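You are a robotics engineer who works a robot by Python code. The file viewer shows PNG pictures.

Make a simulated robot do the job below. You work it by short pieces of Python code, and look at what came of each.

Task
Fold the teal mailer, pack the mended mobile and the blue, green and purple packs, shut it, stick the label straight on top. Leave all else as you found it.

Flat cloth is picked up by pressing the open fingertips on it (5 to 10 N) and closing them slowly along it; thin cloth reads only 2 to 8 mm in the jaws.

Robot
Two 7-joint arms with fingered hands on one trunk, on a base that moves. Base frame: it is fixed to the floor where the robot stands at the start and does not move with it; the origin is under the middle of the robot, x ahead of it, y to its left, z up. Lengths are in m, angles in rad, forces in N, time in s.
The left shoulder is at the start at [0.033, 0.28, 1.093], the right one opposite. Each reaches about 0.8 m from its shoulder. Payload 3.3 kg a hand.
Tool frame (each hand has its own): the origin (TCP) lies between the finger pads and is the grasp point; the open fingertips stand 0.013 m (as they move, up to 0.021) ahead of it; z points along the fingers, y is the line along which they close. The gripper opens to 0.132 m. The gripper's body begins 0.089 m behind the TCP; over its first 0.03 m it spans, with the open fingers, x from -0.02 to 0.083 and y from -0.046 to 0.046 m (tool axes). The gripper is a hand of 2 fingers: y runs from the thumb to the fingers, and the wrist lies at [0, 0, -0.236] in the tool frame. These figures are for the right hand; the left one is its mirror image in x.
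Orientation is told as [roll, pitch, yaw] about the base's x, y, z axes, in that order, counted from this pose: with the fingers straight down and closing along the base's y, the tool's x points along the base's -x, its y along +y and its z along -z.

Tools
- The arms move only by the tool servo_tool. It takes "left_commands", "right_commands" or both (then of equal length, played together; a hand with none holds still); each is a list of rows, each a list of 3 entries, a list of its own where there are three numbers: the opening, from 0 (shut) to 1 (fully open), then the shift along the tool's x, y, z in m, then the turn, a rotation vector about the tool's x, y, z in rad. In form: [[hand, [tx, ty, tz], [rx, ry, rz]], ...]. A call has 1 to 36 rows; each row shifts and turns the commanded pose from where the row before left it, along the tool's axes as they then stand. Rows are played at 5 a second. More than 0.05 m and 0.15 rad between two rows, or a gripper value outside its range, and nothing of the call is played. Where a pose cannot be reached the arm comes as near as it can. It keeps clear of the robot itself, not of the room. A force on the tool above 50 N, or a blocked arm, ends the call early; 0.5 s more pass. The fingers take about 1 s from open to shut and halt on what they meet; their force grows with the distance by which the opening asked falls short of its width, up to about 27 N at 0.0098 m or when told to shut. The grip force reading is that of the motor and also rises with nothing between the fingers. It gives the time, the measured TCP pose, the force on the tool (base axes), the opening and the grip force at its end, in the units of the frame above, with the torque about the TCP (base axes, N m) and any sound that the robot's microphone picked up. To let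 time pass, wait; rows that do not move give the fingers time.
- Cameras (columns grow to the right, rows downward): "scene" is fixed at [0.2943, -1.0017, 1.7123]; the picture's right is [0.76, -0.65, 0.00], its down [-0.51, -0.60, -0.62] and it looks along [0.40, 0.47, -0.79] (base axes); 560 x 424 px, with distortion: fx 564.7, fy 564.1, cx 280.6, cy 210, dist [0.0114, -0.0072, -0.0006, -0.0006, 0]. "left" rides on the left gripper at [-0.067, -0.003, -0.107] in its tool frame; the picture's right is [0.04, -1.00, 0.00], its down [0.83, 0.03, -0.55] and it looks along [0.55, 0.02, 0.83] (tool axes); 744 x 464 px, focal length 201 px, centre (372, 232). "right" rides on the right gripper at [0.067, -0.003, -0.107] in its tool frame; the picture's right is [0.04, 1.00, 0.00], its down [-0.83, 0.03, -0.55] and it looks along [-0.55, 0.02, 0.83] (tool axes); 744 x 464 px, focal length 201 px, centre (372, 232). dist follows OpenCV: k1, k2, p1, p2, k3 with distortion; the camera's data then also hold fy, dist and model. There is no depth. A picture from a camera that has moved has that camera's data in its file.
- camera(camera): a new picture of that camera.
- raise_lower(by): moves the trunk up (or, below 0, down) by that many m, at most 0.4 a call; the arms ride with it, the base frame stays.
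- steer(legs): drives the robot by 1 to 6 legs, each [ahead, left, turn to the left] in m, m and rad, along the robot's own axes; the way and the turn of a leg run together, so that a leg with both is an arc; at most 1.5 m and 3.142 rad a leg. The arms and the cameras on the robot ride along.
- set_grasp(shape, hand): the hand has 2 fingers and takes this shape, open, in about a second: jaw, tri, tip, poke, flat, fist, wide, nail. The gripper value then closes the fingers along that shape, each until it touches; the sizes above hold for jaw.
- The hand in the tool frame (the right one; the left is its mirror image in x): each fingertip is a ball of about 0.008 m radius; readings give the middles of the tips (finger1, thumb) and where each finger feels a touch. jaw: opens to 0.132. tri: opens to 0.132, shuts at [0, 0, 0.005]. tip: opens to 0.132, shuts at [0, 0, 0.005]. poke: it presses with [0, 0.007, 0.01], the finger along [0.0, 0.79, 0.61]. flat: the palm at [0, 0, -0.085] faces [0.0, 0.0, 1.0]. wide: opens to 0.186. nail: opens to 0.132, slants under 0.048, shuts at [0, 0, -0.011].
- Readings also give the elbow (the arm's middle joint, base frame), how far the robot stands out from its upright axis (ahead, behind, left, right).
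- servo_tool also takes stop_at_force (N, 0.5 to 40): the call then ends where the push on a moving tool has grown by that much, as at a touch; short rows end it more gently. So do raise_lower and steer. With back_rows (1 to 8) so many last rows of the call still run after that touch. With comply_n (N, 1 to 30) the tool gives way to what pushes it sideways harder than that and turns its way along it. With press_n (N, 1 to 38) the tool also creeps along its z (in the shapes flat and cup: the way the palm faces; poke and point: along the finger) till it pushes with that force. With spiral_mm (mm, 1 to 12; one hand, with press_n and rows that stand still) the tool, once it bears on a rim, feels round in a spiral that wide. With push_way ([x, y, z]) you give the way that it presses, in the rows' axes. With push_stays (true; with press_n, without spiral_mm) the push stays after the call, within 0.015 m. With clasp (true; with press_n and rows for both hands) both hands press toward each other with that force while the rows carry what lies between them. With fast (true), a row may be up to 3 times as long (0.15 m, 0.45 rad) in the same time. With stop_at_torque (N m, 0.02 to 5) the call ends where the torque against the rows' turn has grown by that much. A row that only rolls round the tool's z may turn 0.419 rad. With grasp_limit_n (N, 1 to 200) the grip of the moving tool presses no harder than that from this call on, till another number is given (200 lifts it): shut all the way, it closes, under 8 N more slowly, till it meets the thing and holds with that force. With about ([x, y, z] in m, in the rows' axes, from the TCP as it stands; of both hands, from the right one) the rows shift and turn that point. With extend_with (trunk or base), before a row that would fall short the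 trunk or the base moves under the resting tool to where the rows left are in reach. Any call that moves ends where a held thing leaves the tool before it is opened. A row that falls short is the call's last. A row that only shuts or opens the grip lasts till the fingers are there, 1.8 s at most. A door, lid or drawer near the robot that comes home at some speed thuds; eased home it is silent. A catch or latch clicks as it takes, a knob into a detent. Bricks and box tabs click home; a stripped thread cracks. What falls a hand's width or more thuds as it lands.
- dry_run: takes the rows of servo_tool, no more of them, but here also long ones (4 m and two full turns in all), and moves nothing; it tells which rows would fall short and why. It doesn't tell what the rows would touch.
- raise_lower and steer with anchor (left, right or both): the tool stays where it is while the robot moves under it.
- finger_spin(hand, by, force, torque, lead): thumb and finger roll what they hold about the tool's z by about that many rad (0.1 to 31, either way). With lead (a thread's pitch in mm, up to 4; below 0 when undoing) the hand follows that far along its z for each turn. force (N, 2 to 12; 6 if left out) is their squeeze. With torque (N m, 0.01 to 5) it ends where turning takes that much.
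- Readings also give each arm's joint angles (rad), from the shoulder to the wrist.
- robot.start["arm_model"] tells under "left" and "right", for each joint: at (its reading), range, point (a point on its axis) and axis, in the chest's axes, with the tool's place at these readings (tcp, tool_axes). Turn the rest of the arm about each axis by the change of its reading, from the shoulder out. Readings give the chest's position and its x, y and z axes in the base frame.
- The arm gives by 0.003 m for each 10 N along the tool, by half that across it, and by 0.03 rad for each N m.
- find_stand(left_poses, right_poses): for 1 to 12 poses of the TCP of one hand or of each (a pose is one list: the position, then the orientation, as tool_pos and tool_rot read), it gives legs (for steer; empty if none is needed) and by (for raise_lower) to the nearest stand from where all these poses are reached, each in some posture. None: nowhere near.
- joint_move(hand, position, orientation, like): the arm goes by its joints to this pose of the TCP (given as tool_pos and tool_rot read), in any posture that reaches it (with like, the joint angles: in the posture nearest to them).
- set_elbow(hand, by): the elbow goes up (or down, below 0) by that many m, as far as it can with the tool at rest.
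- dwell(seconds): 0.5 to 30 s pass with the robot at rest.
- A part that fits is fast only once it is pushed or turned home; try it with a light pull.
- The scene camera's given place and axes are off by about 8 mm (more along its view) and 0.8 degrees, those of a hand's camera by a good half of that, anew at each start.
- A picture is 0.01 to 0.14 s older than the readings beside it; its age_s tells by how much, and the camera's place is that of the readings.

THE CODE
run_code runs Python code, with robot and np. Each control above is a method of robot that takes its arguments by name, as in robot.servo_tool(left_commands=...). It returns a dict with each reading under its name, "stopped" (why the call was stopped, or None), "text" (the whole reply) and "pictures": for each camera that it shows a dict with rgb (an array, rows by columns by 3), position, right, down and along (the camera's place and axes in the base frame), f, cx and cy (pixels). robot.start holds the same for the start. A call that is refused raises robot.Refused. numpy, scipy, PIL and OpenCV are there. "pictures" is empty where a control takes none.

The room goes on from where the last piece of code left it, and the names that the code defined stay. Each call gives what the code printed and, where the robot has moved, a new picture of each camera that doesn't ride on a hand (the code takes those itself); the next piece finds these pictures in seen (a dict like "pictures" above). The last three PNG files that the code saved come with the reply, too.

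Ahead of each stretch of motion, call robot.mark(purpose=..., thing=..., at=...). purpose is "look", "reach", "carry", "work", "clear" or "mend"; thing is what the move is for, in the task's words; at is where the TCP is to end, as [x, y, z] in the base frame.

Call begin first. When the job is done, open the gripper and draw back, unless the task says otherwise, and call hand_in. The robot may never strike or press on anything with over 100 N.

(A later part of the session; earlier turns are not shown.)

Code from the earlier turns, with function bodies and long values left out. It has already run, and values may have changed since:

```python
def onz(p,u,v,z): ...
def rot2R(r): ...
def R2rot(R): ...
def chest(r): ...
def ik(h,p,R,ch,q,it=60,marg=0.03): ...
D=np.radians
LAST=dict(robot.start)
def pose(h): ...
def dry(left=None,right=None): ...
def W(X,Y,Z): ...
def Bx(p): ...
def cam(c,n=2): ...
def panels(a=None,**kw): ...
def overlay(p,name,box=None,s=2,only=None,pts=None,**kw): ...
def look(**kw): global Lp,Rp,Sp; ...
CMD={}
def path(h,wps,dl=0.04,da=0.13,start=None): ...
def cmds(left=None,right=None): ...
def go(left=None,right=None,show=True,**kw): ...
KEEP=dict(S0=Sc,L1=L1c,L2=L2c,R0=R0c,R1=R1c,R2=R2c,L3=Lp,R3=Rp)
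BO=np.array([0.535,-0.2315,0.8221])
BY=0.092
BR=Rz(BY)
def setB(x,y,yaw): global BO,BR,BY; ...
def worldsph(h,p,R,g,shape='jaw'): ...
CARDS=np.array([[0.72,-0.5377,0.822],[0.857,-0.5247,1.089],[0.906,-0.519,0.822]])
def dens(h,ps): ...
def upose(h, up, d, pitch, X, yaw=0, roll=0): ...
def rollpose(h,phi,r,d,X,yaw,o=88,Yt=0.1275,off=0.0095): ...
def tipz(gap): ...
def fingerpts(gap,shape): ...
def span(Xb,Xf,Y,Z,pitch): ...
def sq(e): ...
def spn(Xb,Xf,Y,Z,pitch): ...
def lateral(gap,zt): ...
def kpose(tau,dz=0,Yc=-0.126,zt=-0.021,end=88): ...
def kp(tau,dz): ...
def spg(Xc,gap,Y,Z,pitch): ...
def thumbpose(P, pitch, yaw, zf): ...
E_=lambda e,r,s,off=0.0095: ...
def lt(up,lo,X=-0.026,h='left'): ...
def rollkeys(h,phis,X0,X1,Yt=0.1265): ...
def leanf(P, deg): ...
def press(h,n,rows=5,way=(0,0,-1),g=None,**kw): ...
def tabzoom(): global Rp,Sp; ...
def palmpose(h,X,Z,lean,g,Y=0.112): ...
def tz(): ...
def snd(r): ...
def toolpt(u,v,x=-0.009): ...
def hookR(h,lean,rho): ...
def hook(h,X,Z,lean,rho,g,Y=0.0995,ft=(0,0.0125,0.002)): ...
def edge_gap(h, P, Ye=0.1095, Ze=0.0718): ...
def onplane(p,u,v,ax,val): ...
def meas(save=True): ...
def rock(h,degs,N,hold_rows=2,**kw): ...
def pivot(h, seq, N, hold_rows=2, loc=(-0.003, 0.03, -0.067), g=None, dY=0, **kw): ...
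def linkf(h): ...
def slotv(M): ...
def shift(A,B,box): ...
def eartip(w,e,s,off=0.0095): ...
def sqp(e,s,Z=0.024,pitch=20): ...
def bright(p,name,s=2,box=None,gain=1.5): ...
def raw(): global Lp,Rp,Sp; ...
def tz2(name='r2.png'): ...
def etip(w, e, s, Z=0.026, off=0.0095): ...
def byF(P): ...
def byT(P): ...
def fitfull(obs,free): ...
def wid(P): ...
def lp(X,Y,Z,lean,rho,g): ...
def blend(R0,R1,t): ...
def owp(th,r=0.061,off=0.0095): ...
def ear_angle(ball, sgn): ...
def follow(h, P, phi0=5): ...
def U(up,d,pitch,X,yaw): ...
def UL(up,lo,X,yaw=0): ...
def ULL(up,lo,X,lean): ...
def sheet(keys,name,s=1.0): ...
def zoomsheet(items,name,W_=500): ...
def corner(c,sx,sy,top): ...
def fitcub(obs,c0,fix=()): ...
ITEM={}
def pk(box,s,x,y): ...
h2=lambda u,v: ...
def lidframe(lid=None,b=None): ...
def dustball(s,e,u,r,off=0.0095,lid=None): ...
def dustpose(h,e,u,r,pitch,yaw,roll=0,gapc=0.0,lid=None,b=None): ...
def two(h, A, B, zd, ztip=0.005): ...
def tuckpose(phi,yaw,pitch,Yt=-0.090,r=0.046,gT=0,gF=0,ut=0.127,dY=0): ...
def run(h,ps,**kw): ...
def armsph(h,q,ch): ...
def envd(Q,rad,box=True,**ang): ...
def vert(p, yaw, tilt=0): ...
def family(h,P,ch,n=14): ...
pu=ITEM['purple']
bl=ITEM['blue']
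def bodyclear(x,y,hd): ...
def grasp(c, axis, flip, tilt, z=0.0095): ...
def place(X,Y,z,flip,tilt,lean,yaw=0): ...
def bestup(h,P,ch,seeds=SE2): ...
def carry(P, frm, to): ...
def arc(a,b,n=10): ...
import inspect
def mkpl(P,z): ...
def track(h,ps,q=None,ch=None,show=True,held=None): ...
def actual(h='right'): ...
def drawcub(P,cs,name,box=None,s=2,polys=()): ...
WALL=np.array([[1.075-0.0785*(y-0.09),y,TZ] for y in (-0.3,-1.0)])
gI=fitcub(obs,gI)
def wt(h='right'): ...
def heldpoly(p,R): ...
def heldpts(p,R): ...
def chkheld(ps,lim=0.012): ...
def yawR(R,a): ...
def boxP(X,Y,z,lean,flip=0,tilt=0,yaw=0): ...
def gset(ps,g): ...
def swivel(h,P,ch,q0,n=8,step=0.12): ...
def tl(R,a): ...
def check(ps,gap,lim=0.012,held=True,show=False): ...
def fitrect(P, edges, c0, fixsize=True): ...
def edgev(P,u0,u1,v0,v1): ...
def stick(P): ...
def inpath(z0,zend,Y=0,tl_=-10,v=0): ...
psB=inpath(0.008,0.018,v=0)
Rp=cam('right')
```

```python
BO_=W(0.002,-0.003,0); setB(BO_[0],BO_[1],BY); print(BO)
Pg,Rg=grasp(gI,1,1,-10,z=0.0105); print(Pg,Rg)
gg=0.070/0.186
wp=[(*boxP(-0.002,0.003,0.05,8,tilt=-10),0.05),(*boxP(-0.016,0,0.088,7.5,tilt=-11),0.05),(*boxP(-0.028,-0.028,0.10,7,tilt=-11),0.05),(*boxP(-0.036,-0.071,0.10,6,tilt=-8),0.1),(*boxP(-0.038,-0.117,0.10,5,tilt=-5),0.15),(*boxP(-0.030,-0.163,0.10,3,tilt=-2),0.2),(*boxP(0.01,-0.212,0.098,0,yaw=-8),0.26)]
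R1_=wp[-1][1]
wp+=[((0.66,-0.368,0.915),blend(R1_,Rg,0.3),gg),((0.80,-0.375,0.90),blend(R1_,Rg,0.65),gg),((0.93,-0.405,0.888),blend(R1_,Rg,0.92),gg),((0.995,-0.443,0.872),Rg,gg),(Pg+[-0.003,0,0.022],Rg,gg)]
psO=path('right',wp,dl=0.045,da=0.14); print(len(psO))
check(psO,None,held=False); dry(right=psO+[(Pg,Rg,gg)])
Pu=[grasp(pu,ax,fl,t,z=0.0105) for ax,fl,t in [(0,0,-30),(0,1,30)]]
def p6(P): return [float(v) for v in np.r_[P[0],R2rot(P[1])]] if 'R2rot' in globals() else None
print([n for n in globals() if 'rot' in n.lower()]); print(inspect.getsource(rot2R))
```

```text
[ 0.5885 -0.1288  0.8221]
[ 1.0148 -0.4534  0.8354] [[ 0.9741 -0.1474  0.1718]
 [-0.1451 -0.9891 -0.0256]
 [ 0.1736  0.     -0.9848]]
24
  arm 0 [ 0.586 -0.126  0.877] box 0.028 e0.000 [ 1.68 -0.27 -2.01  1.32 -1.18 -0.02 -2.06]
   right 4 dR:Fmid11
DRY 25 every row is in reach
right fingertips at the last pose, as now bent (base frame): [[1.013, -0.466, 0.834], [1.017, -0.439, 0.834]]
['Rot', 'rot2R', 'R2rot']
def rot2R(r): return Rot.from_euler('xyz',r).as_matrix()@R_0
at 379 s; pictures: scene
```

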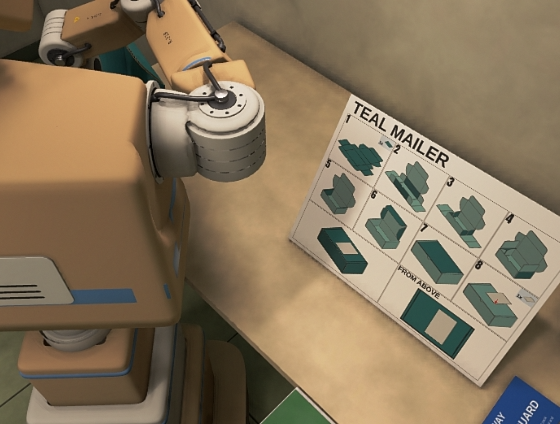

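```python
robot.mark(purpose='reach',thing='green pack',at=[round(float(v),3) for v in Pg])
r=run('right',psO); actual(); wt()
look(); drawcub(Rp,[gI],'r.png',polys=[WALL,CARDS])
```

```text
t 384.7 stopped: None
  right [1.0116, -0.4538, 0.8569] [0.0, 0.176, 2.995] F [0.3, 0.0, -1.0] gap 0.0693 g 0.0 q [ 1.71  1.02 -2.13  1.35 -1.11 -0.02 -1.74]
  > right joints allow a turn about the tool's z of: [4.887, -1.396]
  err right [-0.0002 -0.0004 -0.0005] 0.002 tips [array([ 0.4706, -0.2971,  0.0297]), array([ 0.4696, -0.21  ,  0.0296])]
elbow [0.8582, -0.605, 1.2399] arm {'card': 0.065, 'wall': 0.09, 'table': 0.167, 'box': 0.301} hand {'card': 0.088, 'wall': 0.039, 'table': 0.024, 'box': 0.32} chest [0.3385, -0.4336, 1.2326]
tipsW [[1.0057, -0.4971, 0.8518], [1.0187, -0.4109, 0.8517]]
at 385 s; pictures: scene, l.png, s.png, r.png
```

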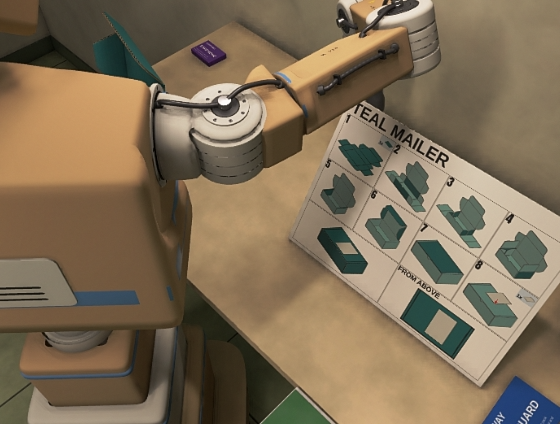

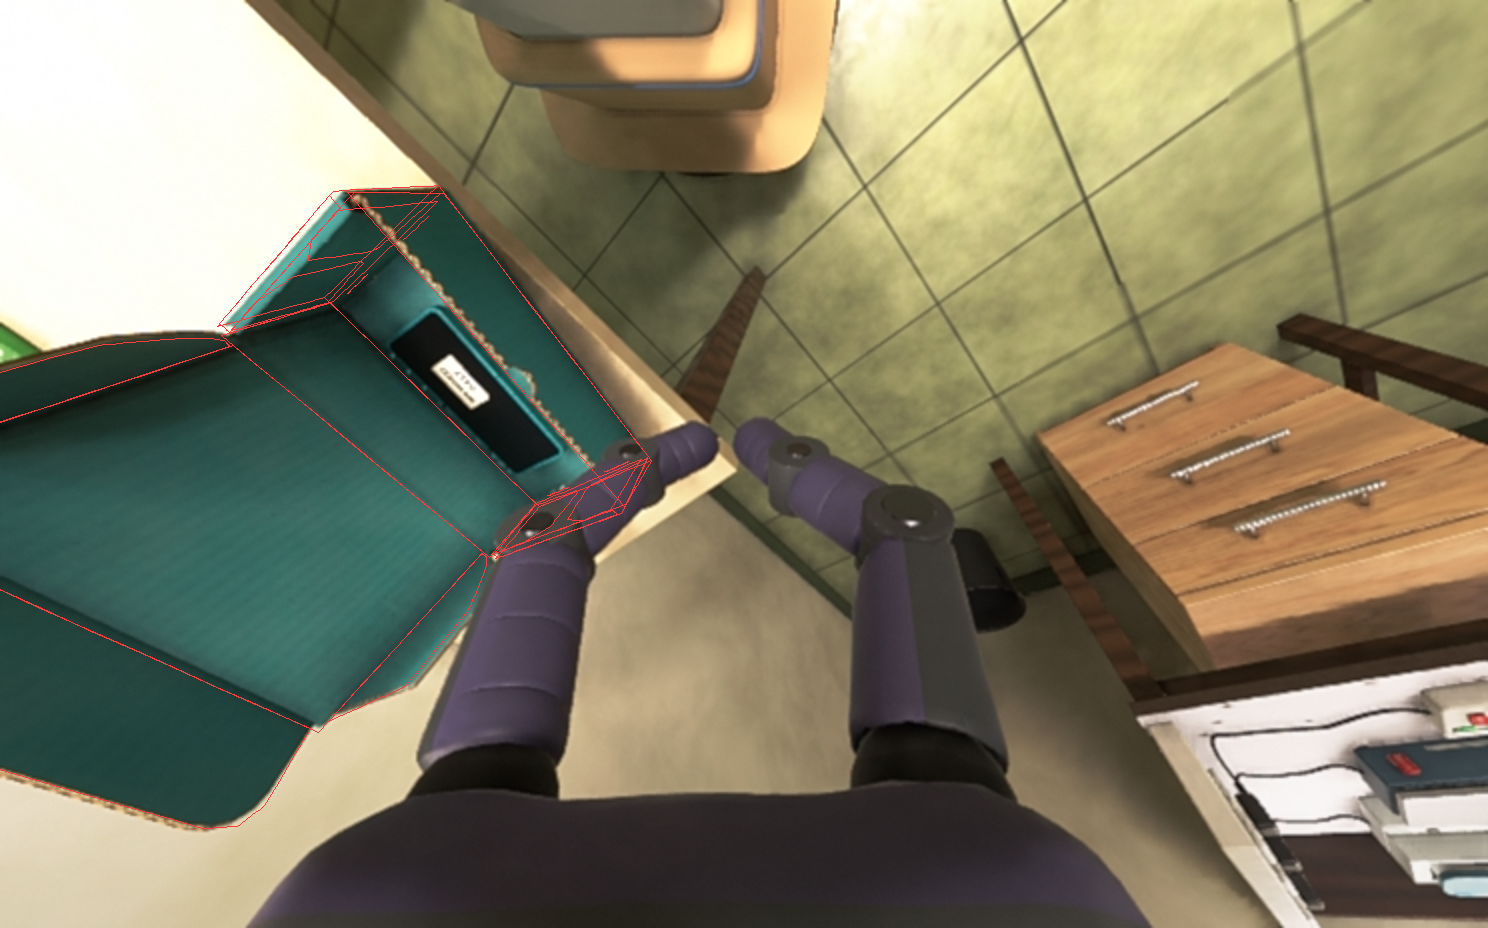

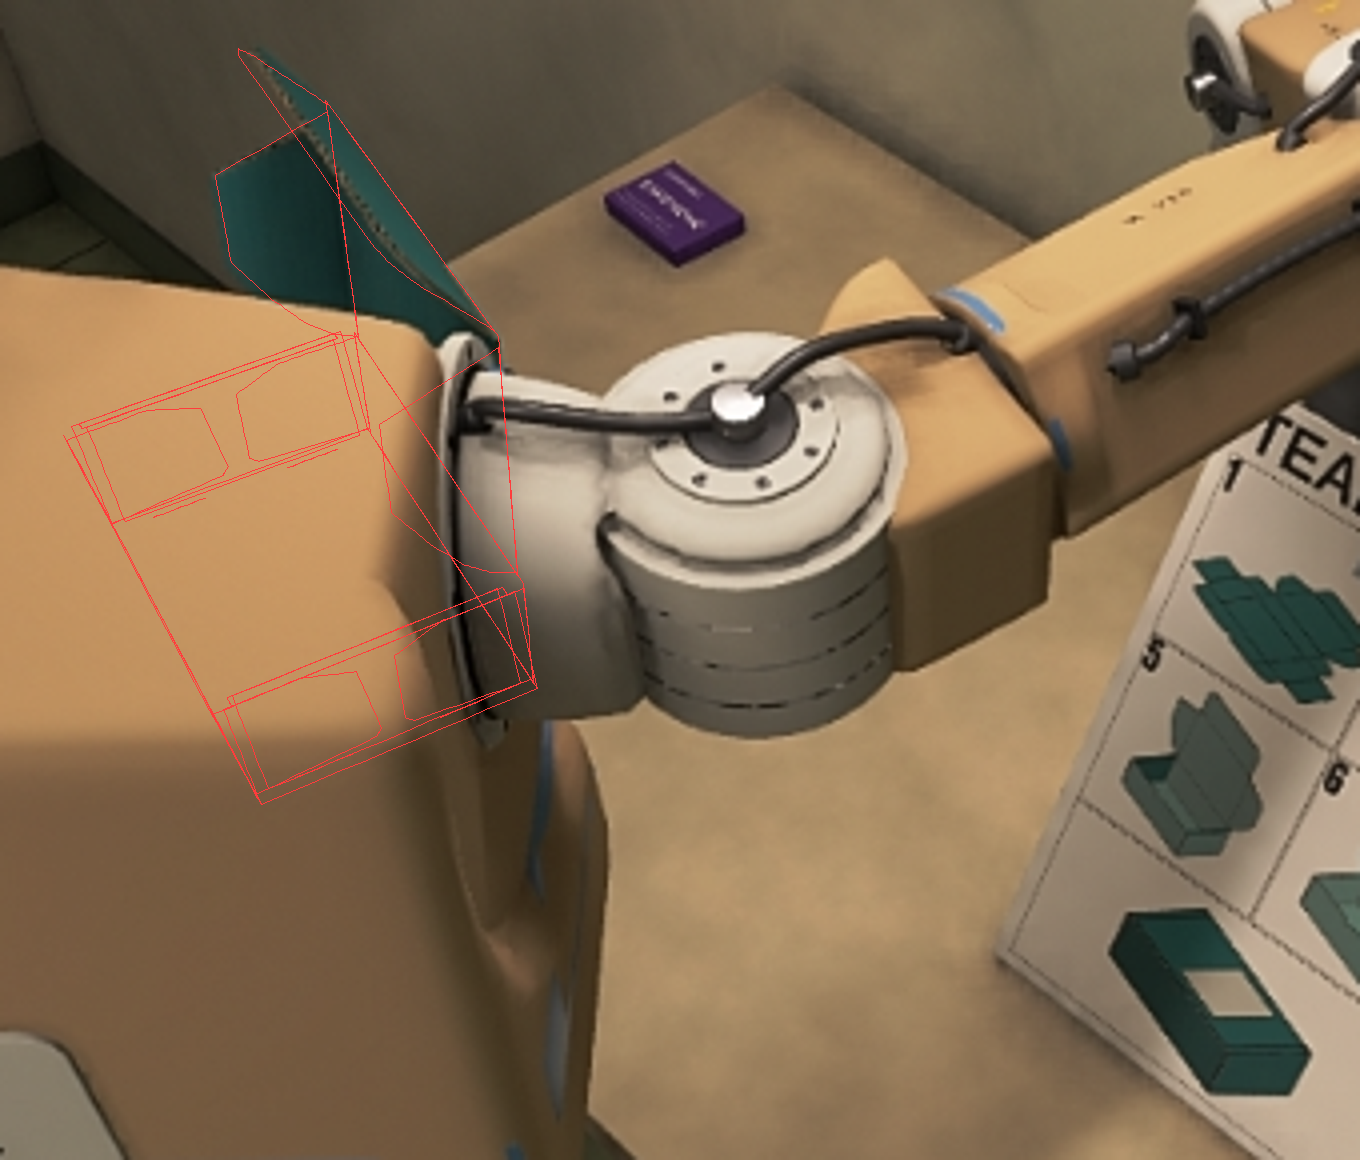

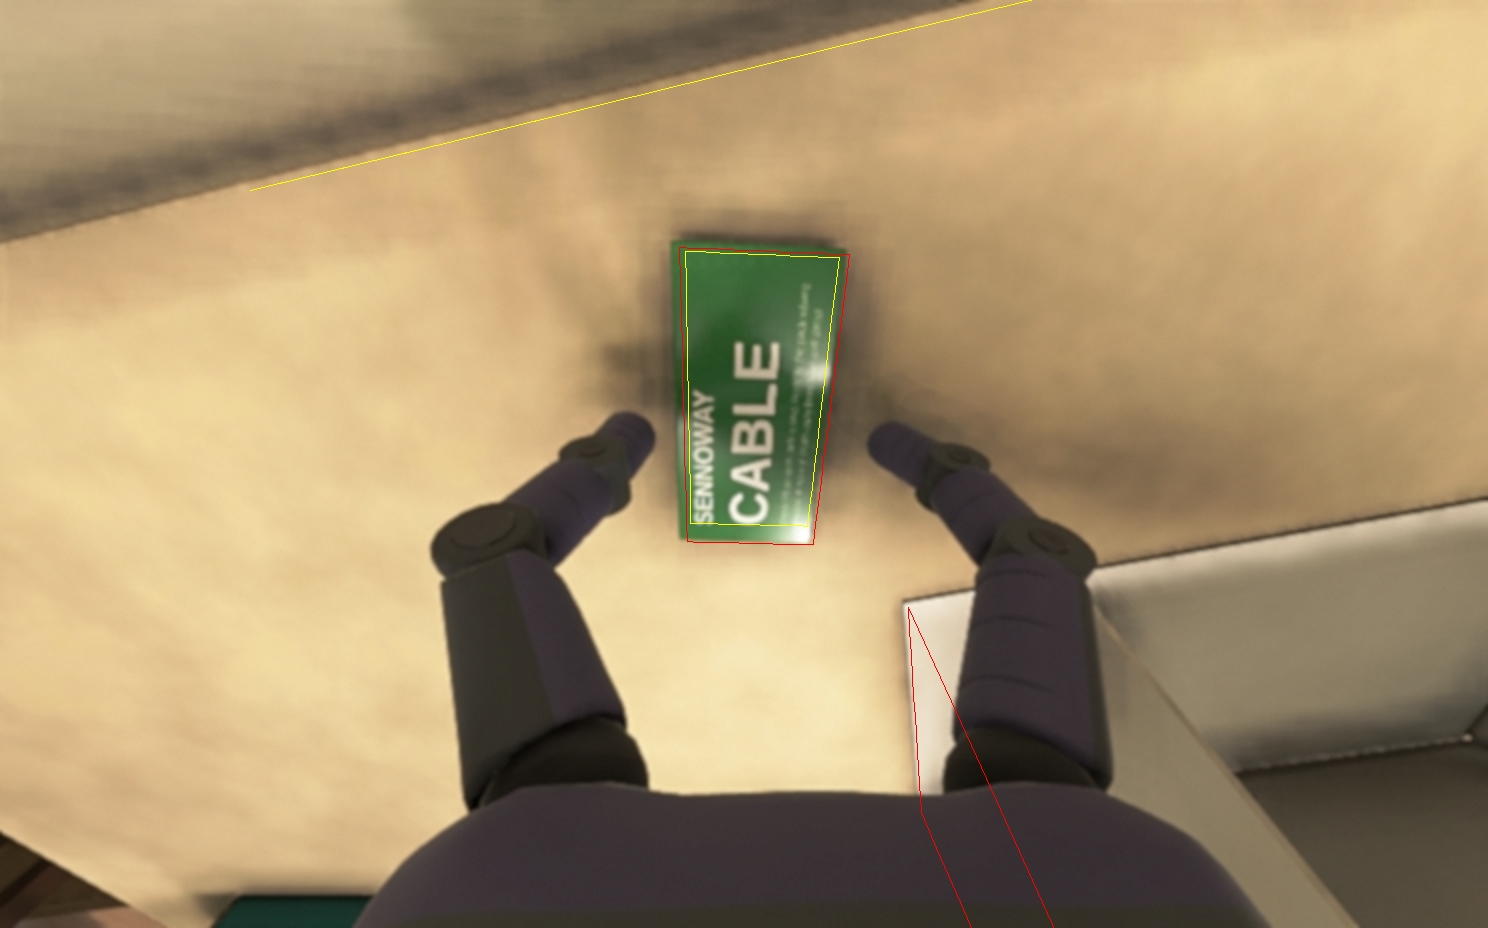

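```python
setB(0.5878,-0.127,BY)
gI[:2]+=[0.0018,0.002]; Pg,Rg=grasp(gI,1,1,-10,z=0.0105)
robot.mark(purpose='reach',thing='green pack',at=[round(float(v),3) for v in Pg])
r=go(right=path('right',[(Pg+[0,0,0.006],Rg,gg,2),(Pg+[0,0,-0.004],Rg,gg,3)]),stop_at_force=2.0); wt()
if r['stopped'] and pose('right')[0][2]<0.838:
    r=press('right',2.5,rows=7,g=0.0,grasp_limit_n=7); wt()
Rp=cam('right',4); G0=Rp; drawcub(Rp,[gI],'r.png',(250,50,520,330),4)
```

```text
t 386.7 stopped: stopped in row 5 (right hand): the force on the tool changed by as much as was asked; the commanded pose now lies on the row's line, as far along as the tool got
  right [1.0157, -0.451, 0.8351] [0.0, 0.176, 2.995] F [0.1, 0.3, 0.7] gap 0.0698 g 0.0 q [ 1.64  0.98 -2.13  1.28 -1.04 -0.   -1.76]
  > right_touch: [[-0.0054, 0.0435, 0.0137], -]
  > right joints allow a turn about the tool's z of: [5.061, -1.396]
  > stopped in row 5 (right hand): the force on the tool changed by as much as was asked; the commanded pose now lies on the row's line, as far along as the tool got
  err right [-0.0009  0.0004  0.0037] 0.002 tips [array([ 0.4751, -0.2954,  0.0079]), array([ 0.4742, -0.2082,  0.0078])]
tipsW [[1.0098, -0.4943, 0.83], [1.0228, -0.4081, 0.8299]]
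t 389.9 stopped: None
  right [1.0153, -0.4522, 0.8344] [0.002, 0.174, 2.995] F [-1.6, -0.4, 2.0] gap 0.05 g 6.6 q [ 1.64  0.98 -2.13  1.28 -1.04 -0.   -1.76]
  > left_mean force: [-0.04, -0.05, 0.18]
  > right_mean force: [-0.63, -0.57, 2.13]
  > right_touch: [[-0.0012, 0.0308, 0.0075], [0.0001, -0.0268, 0.0052]]
  > right joints allow a turn about the tool's z of: [5.061, -1.396]
[array([ 0.4761, -0.2873,  0.0068]), array([ 0.4743, -0.221 ,  0.0082])] [[0.0008, 0.0344, 0.0058], [0.0002, -0.0319, 0.0041]]
tipsW [[1.012, -0.4865, 0.8289], [1.0209, -0.4208, 0.8303]]
at 390 s; pictures: scene, r.png
```

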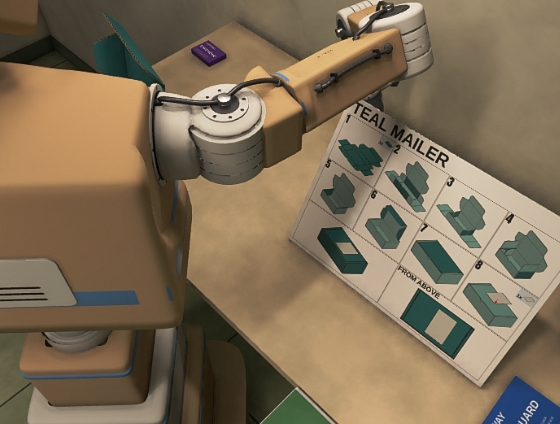

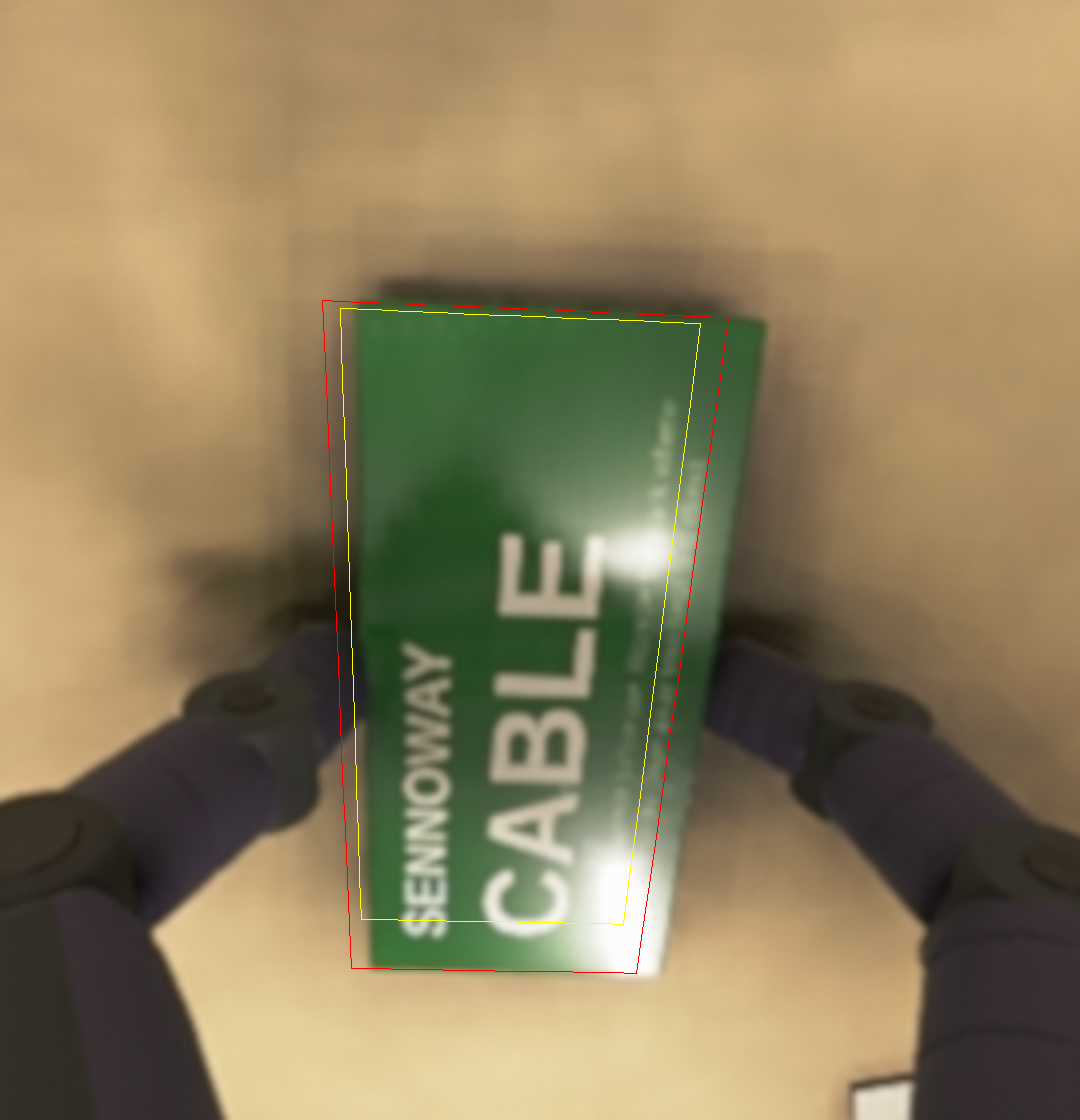

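```python
p0,R0=pose('right'); gq=gI.copy(); gq[1]-=0.0045; HELD=np.array([R0.T@(corner(gq,sx,sy,t)-p0) for sx in(-1,1) for sy in(-1,1) for t in(0,1)])
def p6(P): return [float(v) for v in np.r_[P[0],R2rot(P[1])]]
for ax,fl,t in [(0,0,-30),(0,0,-40),(0,0,-50),(1,1,-30)]:
    P=grasp(pu,ax,fl,t,z=0.011); print(ax,fl,t,np.round(P[1][:,0],2),np.round(P[1][:,2],2))
    for name,extra in [('alone',[]),('entry',[boxP(-0.03,-0.17,0.11,3,tilt=-5),boxP(-0.04,-0.11,0.115,6,tilt=-15),boxP(0.012,0.0,0.035,9,tilt=-25)])]:
        try:
            r=robot.find_stand(right_poses=[p6(P)]+[p6(e) for e in extra]); print('   ',name,r['text'][:200].replace('\n',' | '))
        except Exception as e: print('   ',name,e)
for t in (-30,-40,-50):
    P=grasp(pu,0,0,t,z=0.011); q,e=ik('right',*P,chest(LAST),np.array([1.6,0.2,-2.0,0.4,-1.0,-0.3,-1.8]),100); print(t,round(e,3),np.round(q,2))
```

```text
0 0 -30 [-0.02  0.87  0.5 ] [-0.01  0.5  -0.87]
    alone legs: [[0.075, 0.0, 0.0], [0.0, 0.0, 0.262]] | by: -0.2
    entry legs: [[0.0, -0.075, 0.0], [0.0, 0.0, 0.524]] | by: -0.2
0 0 -40 [-0.02  0.77  0.64] [-0.02  0.64 -0.77]
    alone legs: [[0.075, 0.0, 0.0], [0.0, 0.0, 0.262]] | by: -0.1
    entry legs: [[0.0, -0.075, 0.0], [0.0, 0.0, 0.524]] | by: -0.1
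0 0 -50 [-0.02  0.64  0.77] [-0.02  0.77 -0.64]
    alone legs: [[0.075, 0.0, 0.0], [0.0, 0.0, 0.262]] | by: -0.1
    entry legs: [[0.0, -0.075, 0.0], [0.0, 0.0, 0.524]] | by: -0.1
1 1 -30 [0.87 0.02 0.5 ] [ 0.5   0.01 -0.87]
    alone legs: [[0.075, 0.0, 0.0], [0.0, 0.0, 0.524]] | by: -0.1
    entry legs: [[0.375, 0.45, 0.0]] | by: 0.0
-30 0.075 [ 1.3  -0.03 -2.54  0.06 -0.14  0.75 -2.64]
-40 0.059 [ 1.36  0.1  -2.47  0.36 -0.    0.5  -2.66]
-50 0.052 [ 1.18  0.05 -2.15  0.06  0.    0.59 -2.94]
at 390 s; pictures: scene
```

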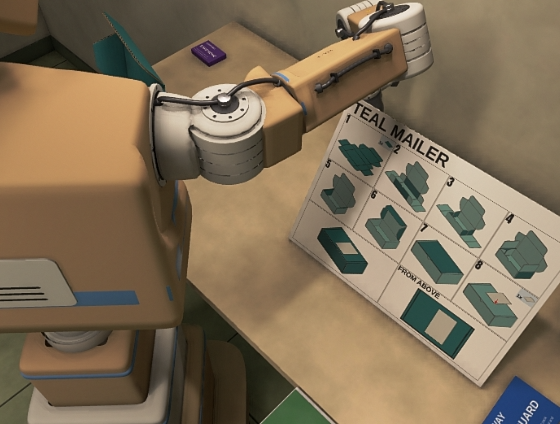

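```python
Rb0=boxP(0.01,-0.212,0.10,0,yaw=-8,tilt=-2)[1]; pz=CMD['right'][0]
wp=[(pz+[-0.001,0,0.010],Rg),((0.995,-0.443,0.872),Rg),((0.93,-0.405,0.886),blend(Rg,Rb0,0.08)),((0.80,-0.375,0.898),blend(Rg,Rb0,0.36)),((0.66,-0.368,0.917),blend(Rg,Rb0,0.72)),boxP(0.01,-0.212,0.102,0,yaw=-8,tilt=-2)]
psA=path('right',[(p,R,0) for p,R in wp],dl=0.042,da=0.14)
wp=[boxP(-0.030,-0.170,0.103,4,tilt=-3),boxP(-0.040,-0.125,0.103,6,tilt=-6),boxP(-0.038,-0.080,0.103,7,tilt=-8),boxP(-0.026,-0.045,0.100,8,tilt=-10),boxP(-0.010,-0.033,0.082,9,tilt=-10),boxP(0.004,-0.033,0.055,9,tilt=-10),boxP(0.010,-0.033,0.032,9,tilt=-10)]
psB=path('right',[(p,R,0) for p,R in wp],start=psA[-1],dl=0.046)
print(len(psA),len(psB)); check(psA+psB+[(*boxP(0.011,-0.033,0.022,9,tilt=-10),0)],0.05,lim=0.012); dry(right=psA+psB)
```

```text
15 8
  arm 21 [ 0.586 -0.161  0.882] box 0.027 e0.000 [ 1.74 -0.22 -2.01  1.54 -1.2  -0.05 -1.91]
  arm 22 [ 0.592 -0.162  0.859] box 0.017 e0.000 [ 1.69 -0.22 -2.05  1.51 -1.16 -0.09 -1.94]
  arm 23 [ 0.593 -0.162  0.849] box 0.015 e0.000 [ 1.67 -0.22 -2.07  1.49 -1.14 -0.1  -1.95]
   right 0 table:Ftip11
   right 23 base:Ttip8 lid:Fmid12 table:Ttip11
  held 0 {'table': 0.009}
  held 23 {'base': 0.009, 'table': 0.011}
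DRY 23 every row is in reach
right fingertips at the last pose, as now bent (base frame): [[0.626, -0.167, 0.86], [0.562, -0.156, 0.849]]
at 390 s; pictures: scene
```

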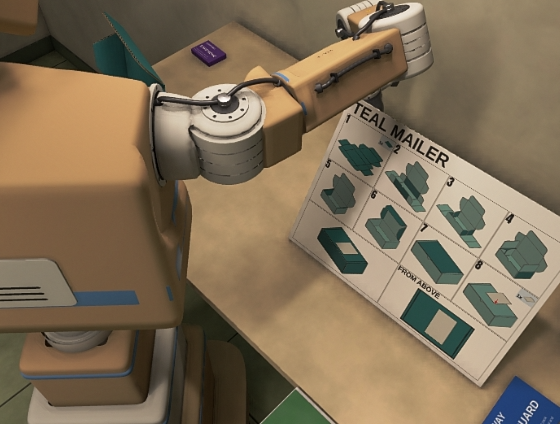

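```python
robot.mark(purpose='carry',thing='green pack',at=[0.593,-0.162,0.849])
r=go(right=psA+psB); actual(); wt()
if not r['stopped']:
    r=go(right=path('right',[(*boxP(0.011,-0.033,0.017,9,tilt=-10),0,4)]),stop_at_force=1.5); wt()
Rp=cam('right',4); Lp=cam('left'); overlay(Lp,'l.png'); drawcub(Rp,[],'r.png',polys=heldpoly(*pose('right'))+[BO+V@BR.T for k,V in panels().items() if k in('f','b','iR','iL','base')])
```

```text
t 395.7 stopped: None
  right [0.5918, -0.1602, 0.8606] [0.157, 0.173, -1.705] F [-0.1, -0.6, -1.0] gap 0.05 g 6.7 q [ 1.7  -0.22 -2.06  1.52 -1.14 -0.08 -1.92]
  > right_touch: [[-0.0003, 0.0277, 0.0047], [0.0001, -0.0258, 0.0044]]
  > right joints allow a turn about the tool's z of: [5.061, -0.873]
  err right [0.0003 0.0017 0.0016] 0.003 tips [array([ 0.0441, -0.0304,  0.0383]), array([-0.0217, -0.0312,  0.0296])]
elbow [0.673, -0.3248, 1.2547] arm {'card': 0.235, 'wall': 0.369, 'table': 0.166, 'box': 0.02} hand {'card': 0.372, 'wall': 0.462, 'table': 0.027, 'box': 0.03} chest [0.3368, -0.4319, 1.2348]
tipsW [[0.6265, -0.164, 0.8604], [0.5614, -0.1543, 0.8517]]
t 397.1 stopped: stopped in row 4 (right hand): the force on the tool changed by as much as was asked; the commanded pose now lies on the row's line, as far along as the tool got
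  right [0.5957, -0.1601, 0.8501] [0.157, 0.173, -1.705] F [-0.1, 0.4, -1.1] gap 0.0504 g 6.8 q [ 1.68 -0.23 -2.08  1.5  -1.13 -0.1  -1.93]
  > right_touch: [[0.0004, 0.0292, 0.0042], [-0.0002, -0.0259, 0.0046]]
  > right joints allow a turn about the tool's z of: [5.061, -0.873]
  > stopped in row 4 (right hand): the force on the tool changed by as much as was asked; the commanded pose now lies on the row's line, as far along as the tool got
  err right [0.0032 0.002  0.0061] 0.003 tips [array([ 0.0479, -0.0297,  0.0278]), array([-0.0181, -0.0307,  0.0191])]
tipsW [[0.6304, -0.1639, 0.8499], [0.565, -0.1544, 0.8412]]
at 397 s; pictures: scene, l.png, r.png
```

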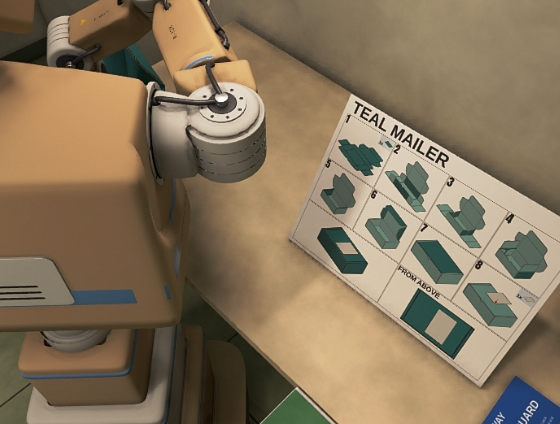

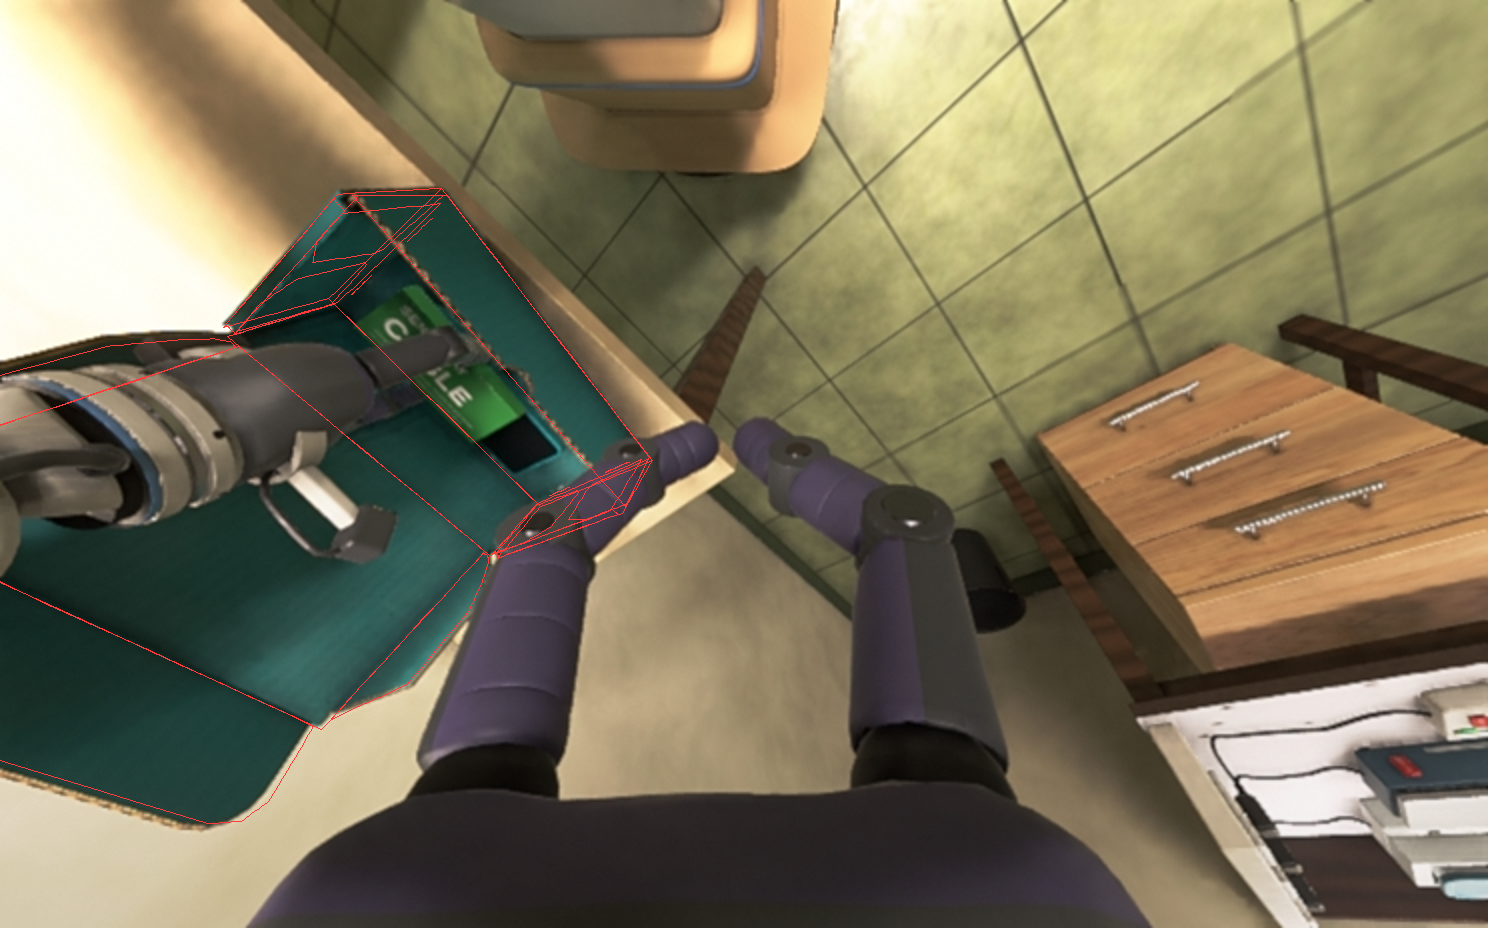

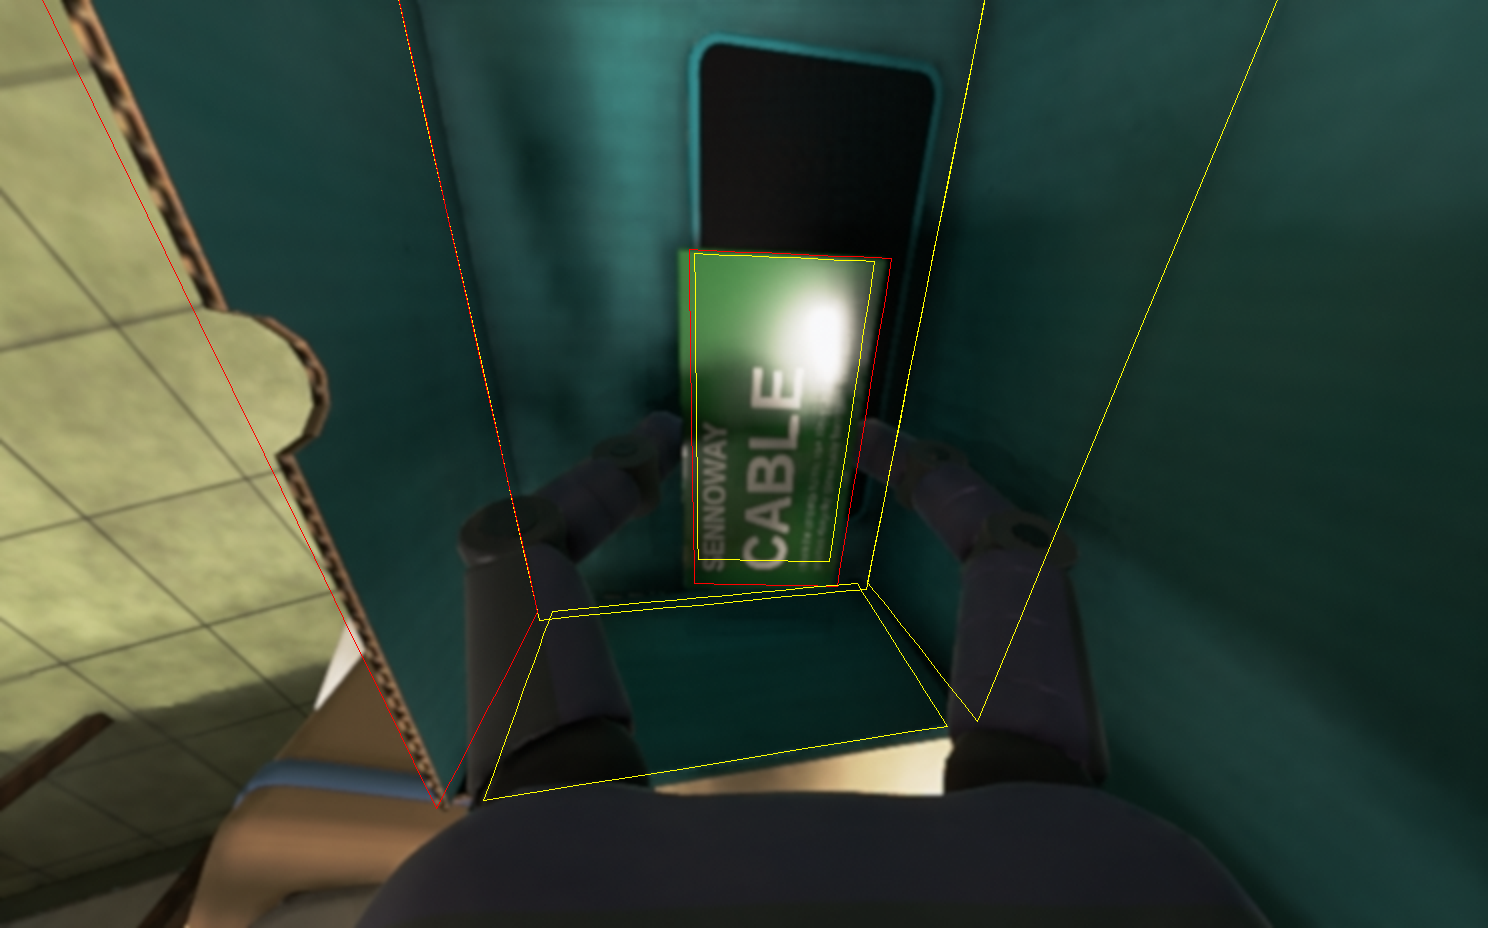

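```python
B2n=np.array(LAST['robot x, y, heading']); chN=chest(LAST)
def chat(x,y,hd,dz): c=carry(chN,B2n,np.array([x,y,hd])); return (c[0]+[0,0,dz],c[1])
def chestd(A,ch):
    L=(A[:,:3]-ch[0])@ch[1]; e=np.abs(L-[-0.0,0,-0.04])-np.array([0.11,0.17,0.17]); return (np.linalg.norm(np.maximum(e,0),axis=1)+np.minimum(e.max(1),0)-A[:,3])
# calibrate the proxy on poses known from dry runs
for nm,P in [('bad',boxP(-0.02,-0.225,0.107,5,tilt=-10,yaw=-8)),('ok',boxP(-0.024,-0.203,0.106,3)),('ok',boxP(-0.043,-0.163,0.116,5,tilt=-2)),('bad7',boxP(-0.034,-0.026,0.117,8,tilt=-8)),('ok7',boxP(-0.030,-0.028,0.116,7,tilt=-10))]:
    q,e=ik('right',*P,chN,np.array([1.8,-0.1,-2.05,1.9,-1.2,0,-1.7]),80); A,_=armsph('right',q,chN); d=chestd(A,chN); print(nm,round(e,3),np.round(q,2),np.round(d[3:9].min(),3),np.round(d[9:].min(),3))
res=[]
seeds=[np.array([1.6,0.2,-2.0,0.5,-1.0,-0.3,-1.8]),np.array([1.7,0.1,-2.4,0.7,-0.6,0.2,-1.8])]
for x,y,hd in [(0.337,-0.443,D(70)),(0.337,-0.443,D(80)),(0.345,-0.40,D(65)),(0.35,-0.40,D(75)),(0.36,-0.42,D(80)),(0.37,-0.44,D(85)),(0.34,-0.36,D(60)),(0.34,-0.33,D(60)),(0.35,-0.36,D(70))]:
    for dz in (0,-0.06):
        ch=chat(x,y,hd,dz); o=[]
        for t in (-20,-30,-40):
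            b=bestup('right',grasp(pu,0,0,t,z=0.011),ch,seeds); o.append(None if b is None else (round(float(min(b[2].values())),3),round(float(b[1][3]),2)))
        print(x,y,round(np.degrees(hd)),dz,bodyclear(x,y,hd),o)
```

```text
bad 0.005 [ 2.32 -0.37 -2.05  2.48 -0.76 -0.14 -0.86] -0.015 -0.036
ok 0.0 [ 1.89 -0.07 -1.82  2.27 -1.22  0.07 -1.34] 0.04 0.018
ok 0.0 [ 1.92 -0.17 -1.8   2.09 -1.25  0.12 -1.42] 0.027 0.025
bad7 0.0 [ 1.92 -0.32 -1.95  1.48 -1.21  0.18 -1.87] 0.008 0.095
ok7 0.0 [ 1.92 -0.27 -1.94  1.57 -1.19  0.12 -1.83] 0.015 0.101
0.337 -0.443 70 0 [0.029 0.051 0.032 0.148] [None, None, (0.102, 0.64)]
0.337 -0.443 70 -0.06 [0.029 0.051 0.032 0.148] [None, (0.101, 0.61), (0.102, 0.9)]
0.337 -0.443 80 0 [0.036 0.06  0.043 0.16 ] [(0.099, 0.57), (0.101, 0.91), (0.102, 1.05)]
0.337 -0.443 80 -0.06 [0.036 0.06  0.043 0.16 ] [(0.099, 0.75), (0.101, 1.06), (0.1, 1.22)]
0.345 -0.4 65 0 [0.067 0.037 0.017 0.186] [None, (0.101, 0.61), (0.102, 0.83)]
0.345 -0.4 65 -0.06 [0.067 0.037 0.017 0.186] [(0.077, 0.26), (0.101, 0.83), (0.102, 1.04)]
0.35 -0.4 75 0 [0.069 0.039 0.021 0.195] [(0.099, 0.85), (0.101, 1.09), (0.096, 1.2)]
0.35 -0.4 75 -0.06 [0.069 0.039 0.021 0.195] [(0.099, 0.98), (0.101, 1.22), (0.095, 1.35)]
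0.36 -0.42 80 0 [0.058 0.035 0.019 0.181] [(0.099, 0.95), (0.098, 1.17), (0.092, 1.27)]
0.36 -0.42 80 -0.06 [0.058 0.035 0.019 0.181] [(0.099, 1.07), (0.097, 1.29), (0.091, 1.42)]
0.37 -0.44 85 0 [0.053 0.032 0.018 0.168] [(0.099, 1.04), (0.094, 1.24), (0.089, 1.34)]
0.37 -0.44 85 -0.06 [0.053 0.032 0.018 0.168] [(0.099, 1.14), (0.093, 1.35), (0.087, 1.48)]
0.34 -0.36 60 0 [0.11  0.037 0.016 0.223] [None, (0.101, 0.67), (0.102, 0.86)]
0.34 -0.36 60 -0.06 [0.11  0.037 0.016 0.223] [(0.088, 0.42), (0.101, 0.87), (0.102, 1.06)]
0.34 -0.33 60 0 [0.101 0.034 0.013 0.253] [(0.099, 0.61), (0.101, 0.92), (0.102, 1.04)]
0.34 -0.33 60 -0.06 [0.101 0.034 0.013 0.253] [(0.099, 0.8), (0.101, 1.07), (0.102, 1.22)]
0.35 -0.36 70 0 [0.103 0.032 0.013 0.229] [(0.099, 0.94), (0.1, 1.15), (0.095, 1.25)]
0.35 -0.36 70 -0.06 [0.103 0.032 0.013 0.229] [(0.099, 1.06), (0.1, 1.28), (0.095, 1.41)]
at 397 s; pictures: none, as the robot has not moved
```

```python
B1=np.array([0.338,-0.422,D(78)])
Pp,Rpu=grasp(pu,0,0,-25,z=0.0105); gp=0.068/0.186
pre=carry((Pp+[-0.035,-0.10,0.05],Rpu),B1,B2n); print(pre)
c0=CMD['right'][0]; Rc=CMD['right'][1]; g1=0.064/0.186
robot.mark(purpose='clear',thing='green pack',at=[round(float(v),3) for v in pre[0]])
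r=go(right=path('right',[(c0+BR@np.array([0,-0.005,0]),Rc,0,1),(None,None,g1,1),(None,None,g1,1)])); wt()
Rp=cam('right'); bright(Rp,'r.png')
wp=[boxP(0.003,-0.037,0.056,9,tilt=-10),boxP(-0.012,-0.037,0.084,9,tilt=-10),boxP(-0.030,-0.048,0.098,8,tilt=-10),boxP(-0.043,-0.082,0.10,7,tilt=-8),boxP(-0.045,-0.125,0.10,6,tilt=-6),boxP(-0.034,-0.170,0.10,4,tilt=-3),boxP(0.01,-0.215,0.10,0,yaw=-4,tilt=-2)]
R1_=wp[-1][1]
wp+=[((0.66,-0.372,0.917),blend(R1_,pre[1],0.15)),((0.80,-0.375,0.905),blend(R1_,pre[1],0.45)),pre]
psO=path('right',[(p,R,g1 if i<7 else gp) for i,(p,R) in enumerate(wp)],dl=0.046,da=0.14); print(len(psO))
q=check(psO,None,held=False); dry(right=psO)
for b in arc(B2n,B1,6):
    ch=carry(chN,B2n,b); A,pts=armsph('right',q,ch); Q,rad,N=worldsph('right',*carry(pre,B2n,b),0.068/0.132,'jaw')
    print(np.round(b,3),bodyclear(*b),{k:round(float(v),3) for k,v in envd(np.r_[A[:,:3],Q],np.r_[A[:,3],rad]).items()})
```

```text
(array([ 0.9862, -0.3872,  0.885 ]), array([[ 0.3782,  0.9088,  0.1764],
       [ 0.8236, -0.4173,  0.3841],
       [ 0.4226,  0.    , -0.9063]]))
t 398.4 stopped: None
  right [0.5926, -0.1669, 0.8501] [0.157, 0.173, -1.705] F [0.5, 0.6, 0.8] gap 0.0646 g 0.0 q [ 1.68 -0.22 -2.08  1.54 -1.13 -0.11 -1.9 ]
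  > left_mean force: [-0.11, -0.13, -0.5]
  > right_mean force: [-0.1, 0.34, 0.17]
  > right joints allow a turn about the tool's z of: [5.061, -1.047]
  err right [ 0.0004 -0.      0.    ] 0.003 tips [array([ 0.052 , -0.0387,  0.0298]), array([-0.0284, -0.0386,  0.0171])]
tipsW [[0.633, -0.1735, 0.8519], [0.5536, -0.1605, 0.8392]]
21
  arm 0 [ 0.584 -0.165  0.883] box 0.028 e0.000 [ 1.75 -0.22 -2.02  1.57 -1.18 -0.05 -1.88]
  arm 17 [ 0.874 -0.38   0.897] card 0.019 e0.000 [ 1.71  1.21 -1.95  2.01 -1.04 -0.21 -2.71]
  arm 18 [ 0.912 -0.382  0.893] card 0.009 e0.000 [ 1.69  1.25 -1.95  1.89 -0.96 -0.17 -2.85]
  arm 19 [ 0.949 -0.385  0.889] card 0.018 e0.000 [ 1.66  1.27 -1.96  1.75 -0.87 -0.11 -2.96]
  arm 20 [ 0.986 -0.387  0.885] card 0.039 e0.000 [ 1.81  1.23 -2.21  1.62 -0.7  -0.   -3.  ]
   right 18 card:wrist29
DRY 21 every row is in reach
right fingertips at the last pose, as now bent (base frame): [[1.024, -0.403, 0.88], [0.95, -0.368, 0.88]]
[ 0.336 -0.443  0.902] [0.07  0.045 0.024 0.139] {'card': 0.039, 'wall': 0.073, 'table': 0.052, 'box': 0.289}
[ 0.337 -0.44   0.979] [0.057 0.044 0.023 0.143] {'card': 0.065, 'wall': 0.071, 'table': 0.052, 'box': 0.265}
[ 0.338 -0.436  1.055] [0.048 0.045 0.024 0.148] {'card': 0.072, 'wall': 0.073, 'table': 0.052, 'box': 0.245}
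[ 0.338 -0.433  1.132] [0.042 0.046 0.026 0.154] {'card': 0.074, 'wall': 0.079, 'table': 0.052, 'box': 0.225}
[ 0.339 -0.429  1.208] [0.041 0.048 0.029 0.161] {'card': 0.078, 'wall': 0.09, 'table': 0.052, 'box': 0.202}
[ 0.338 -0.426  1.285] [0.045 0.051 0.033 0.169] {'card': 0.094, 'wall': 0.104, 'table': 0.052, 'box': 0.175}
[ 0.338 -0.422  1.361] [0.053 0.055 0.038 0.178] {'card': 0.121, 'wall': 0.123, 'table': 0.052, 'box': 0.146}
at 398 s; pictures: scene, r.png
```

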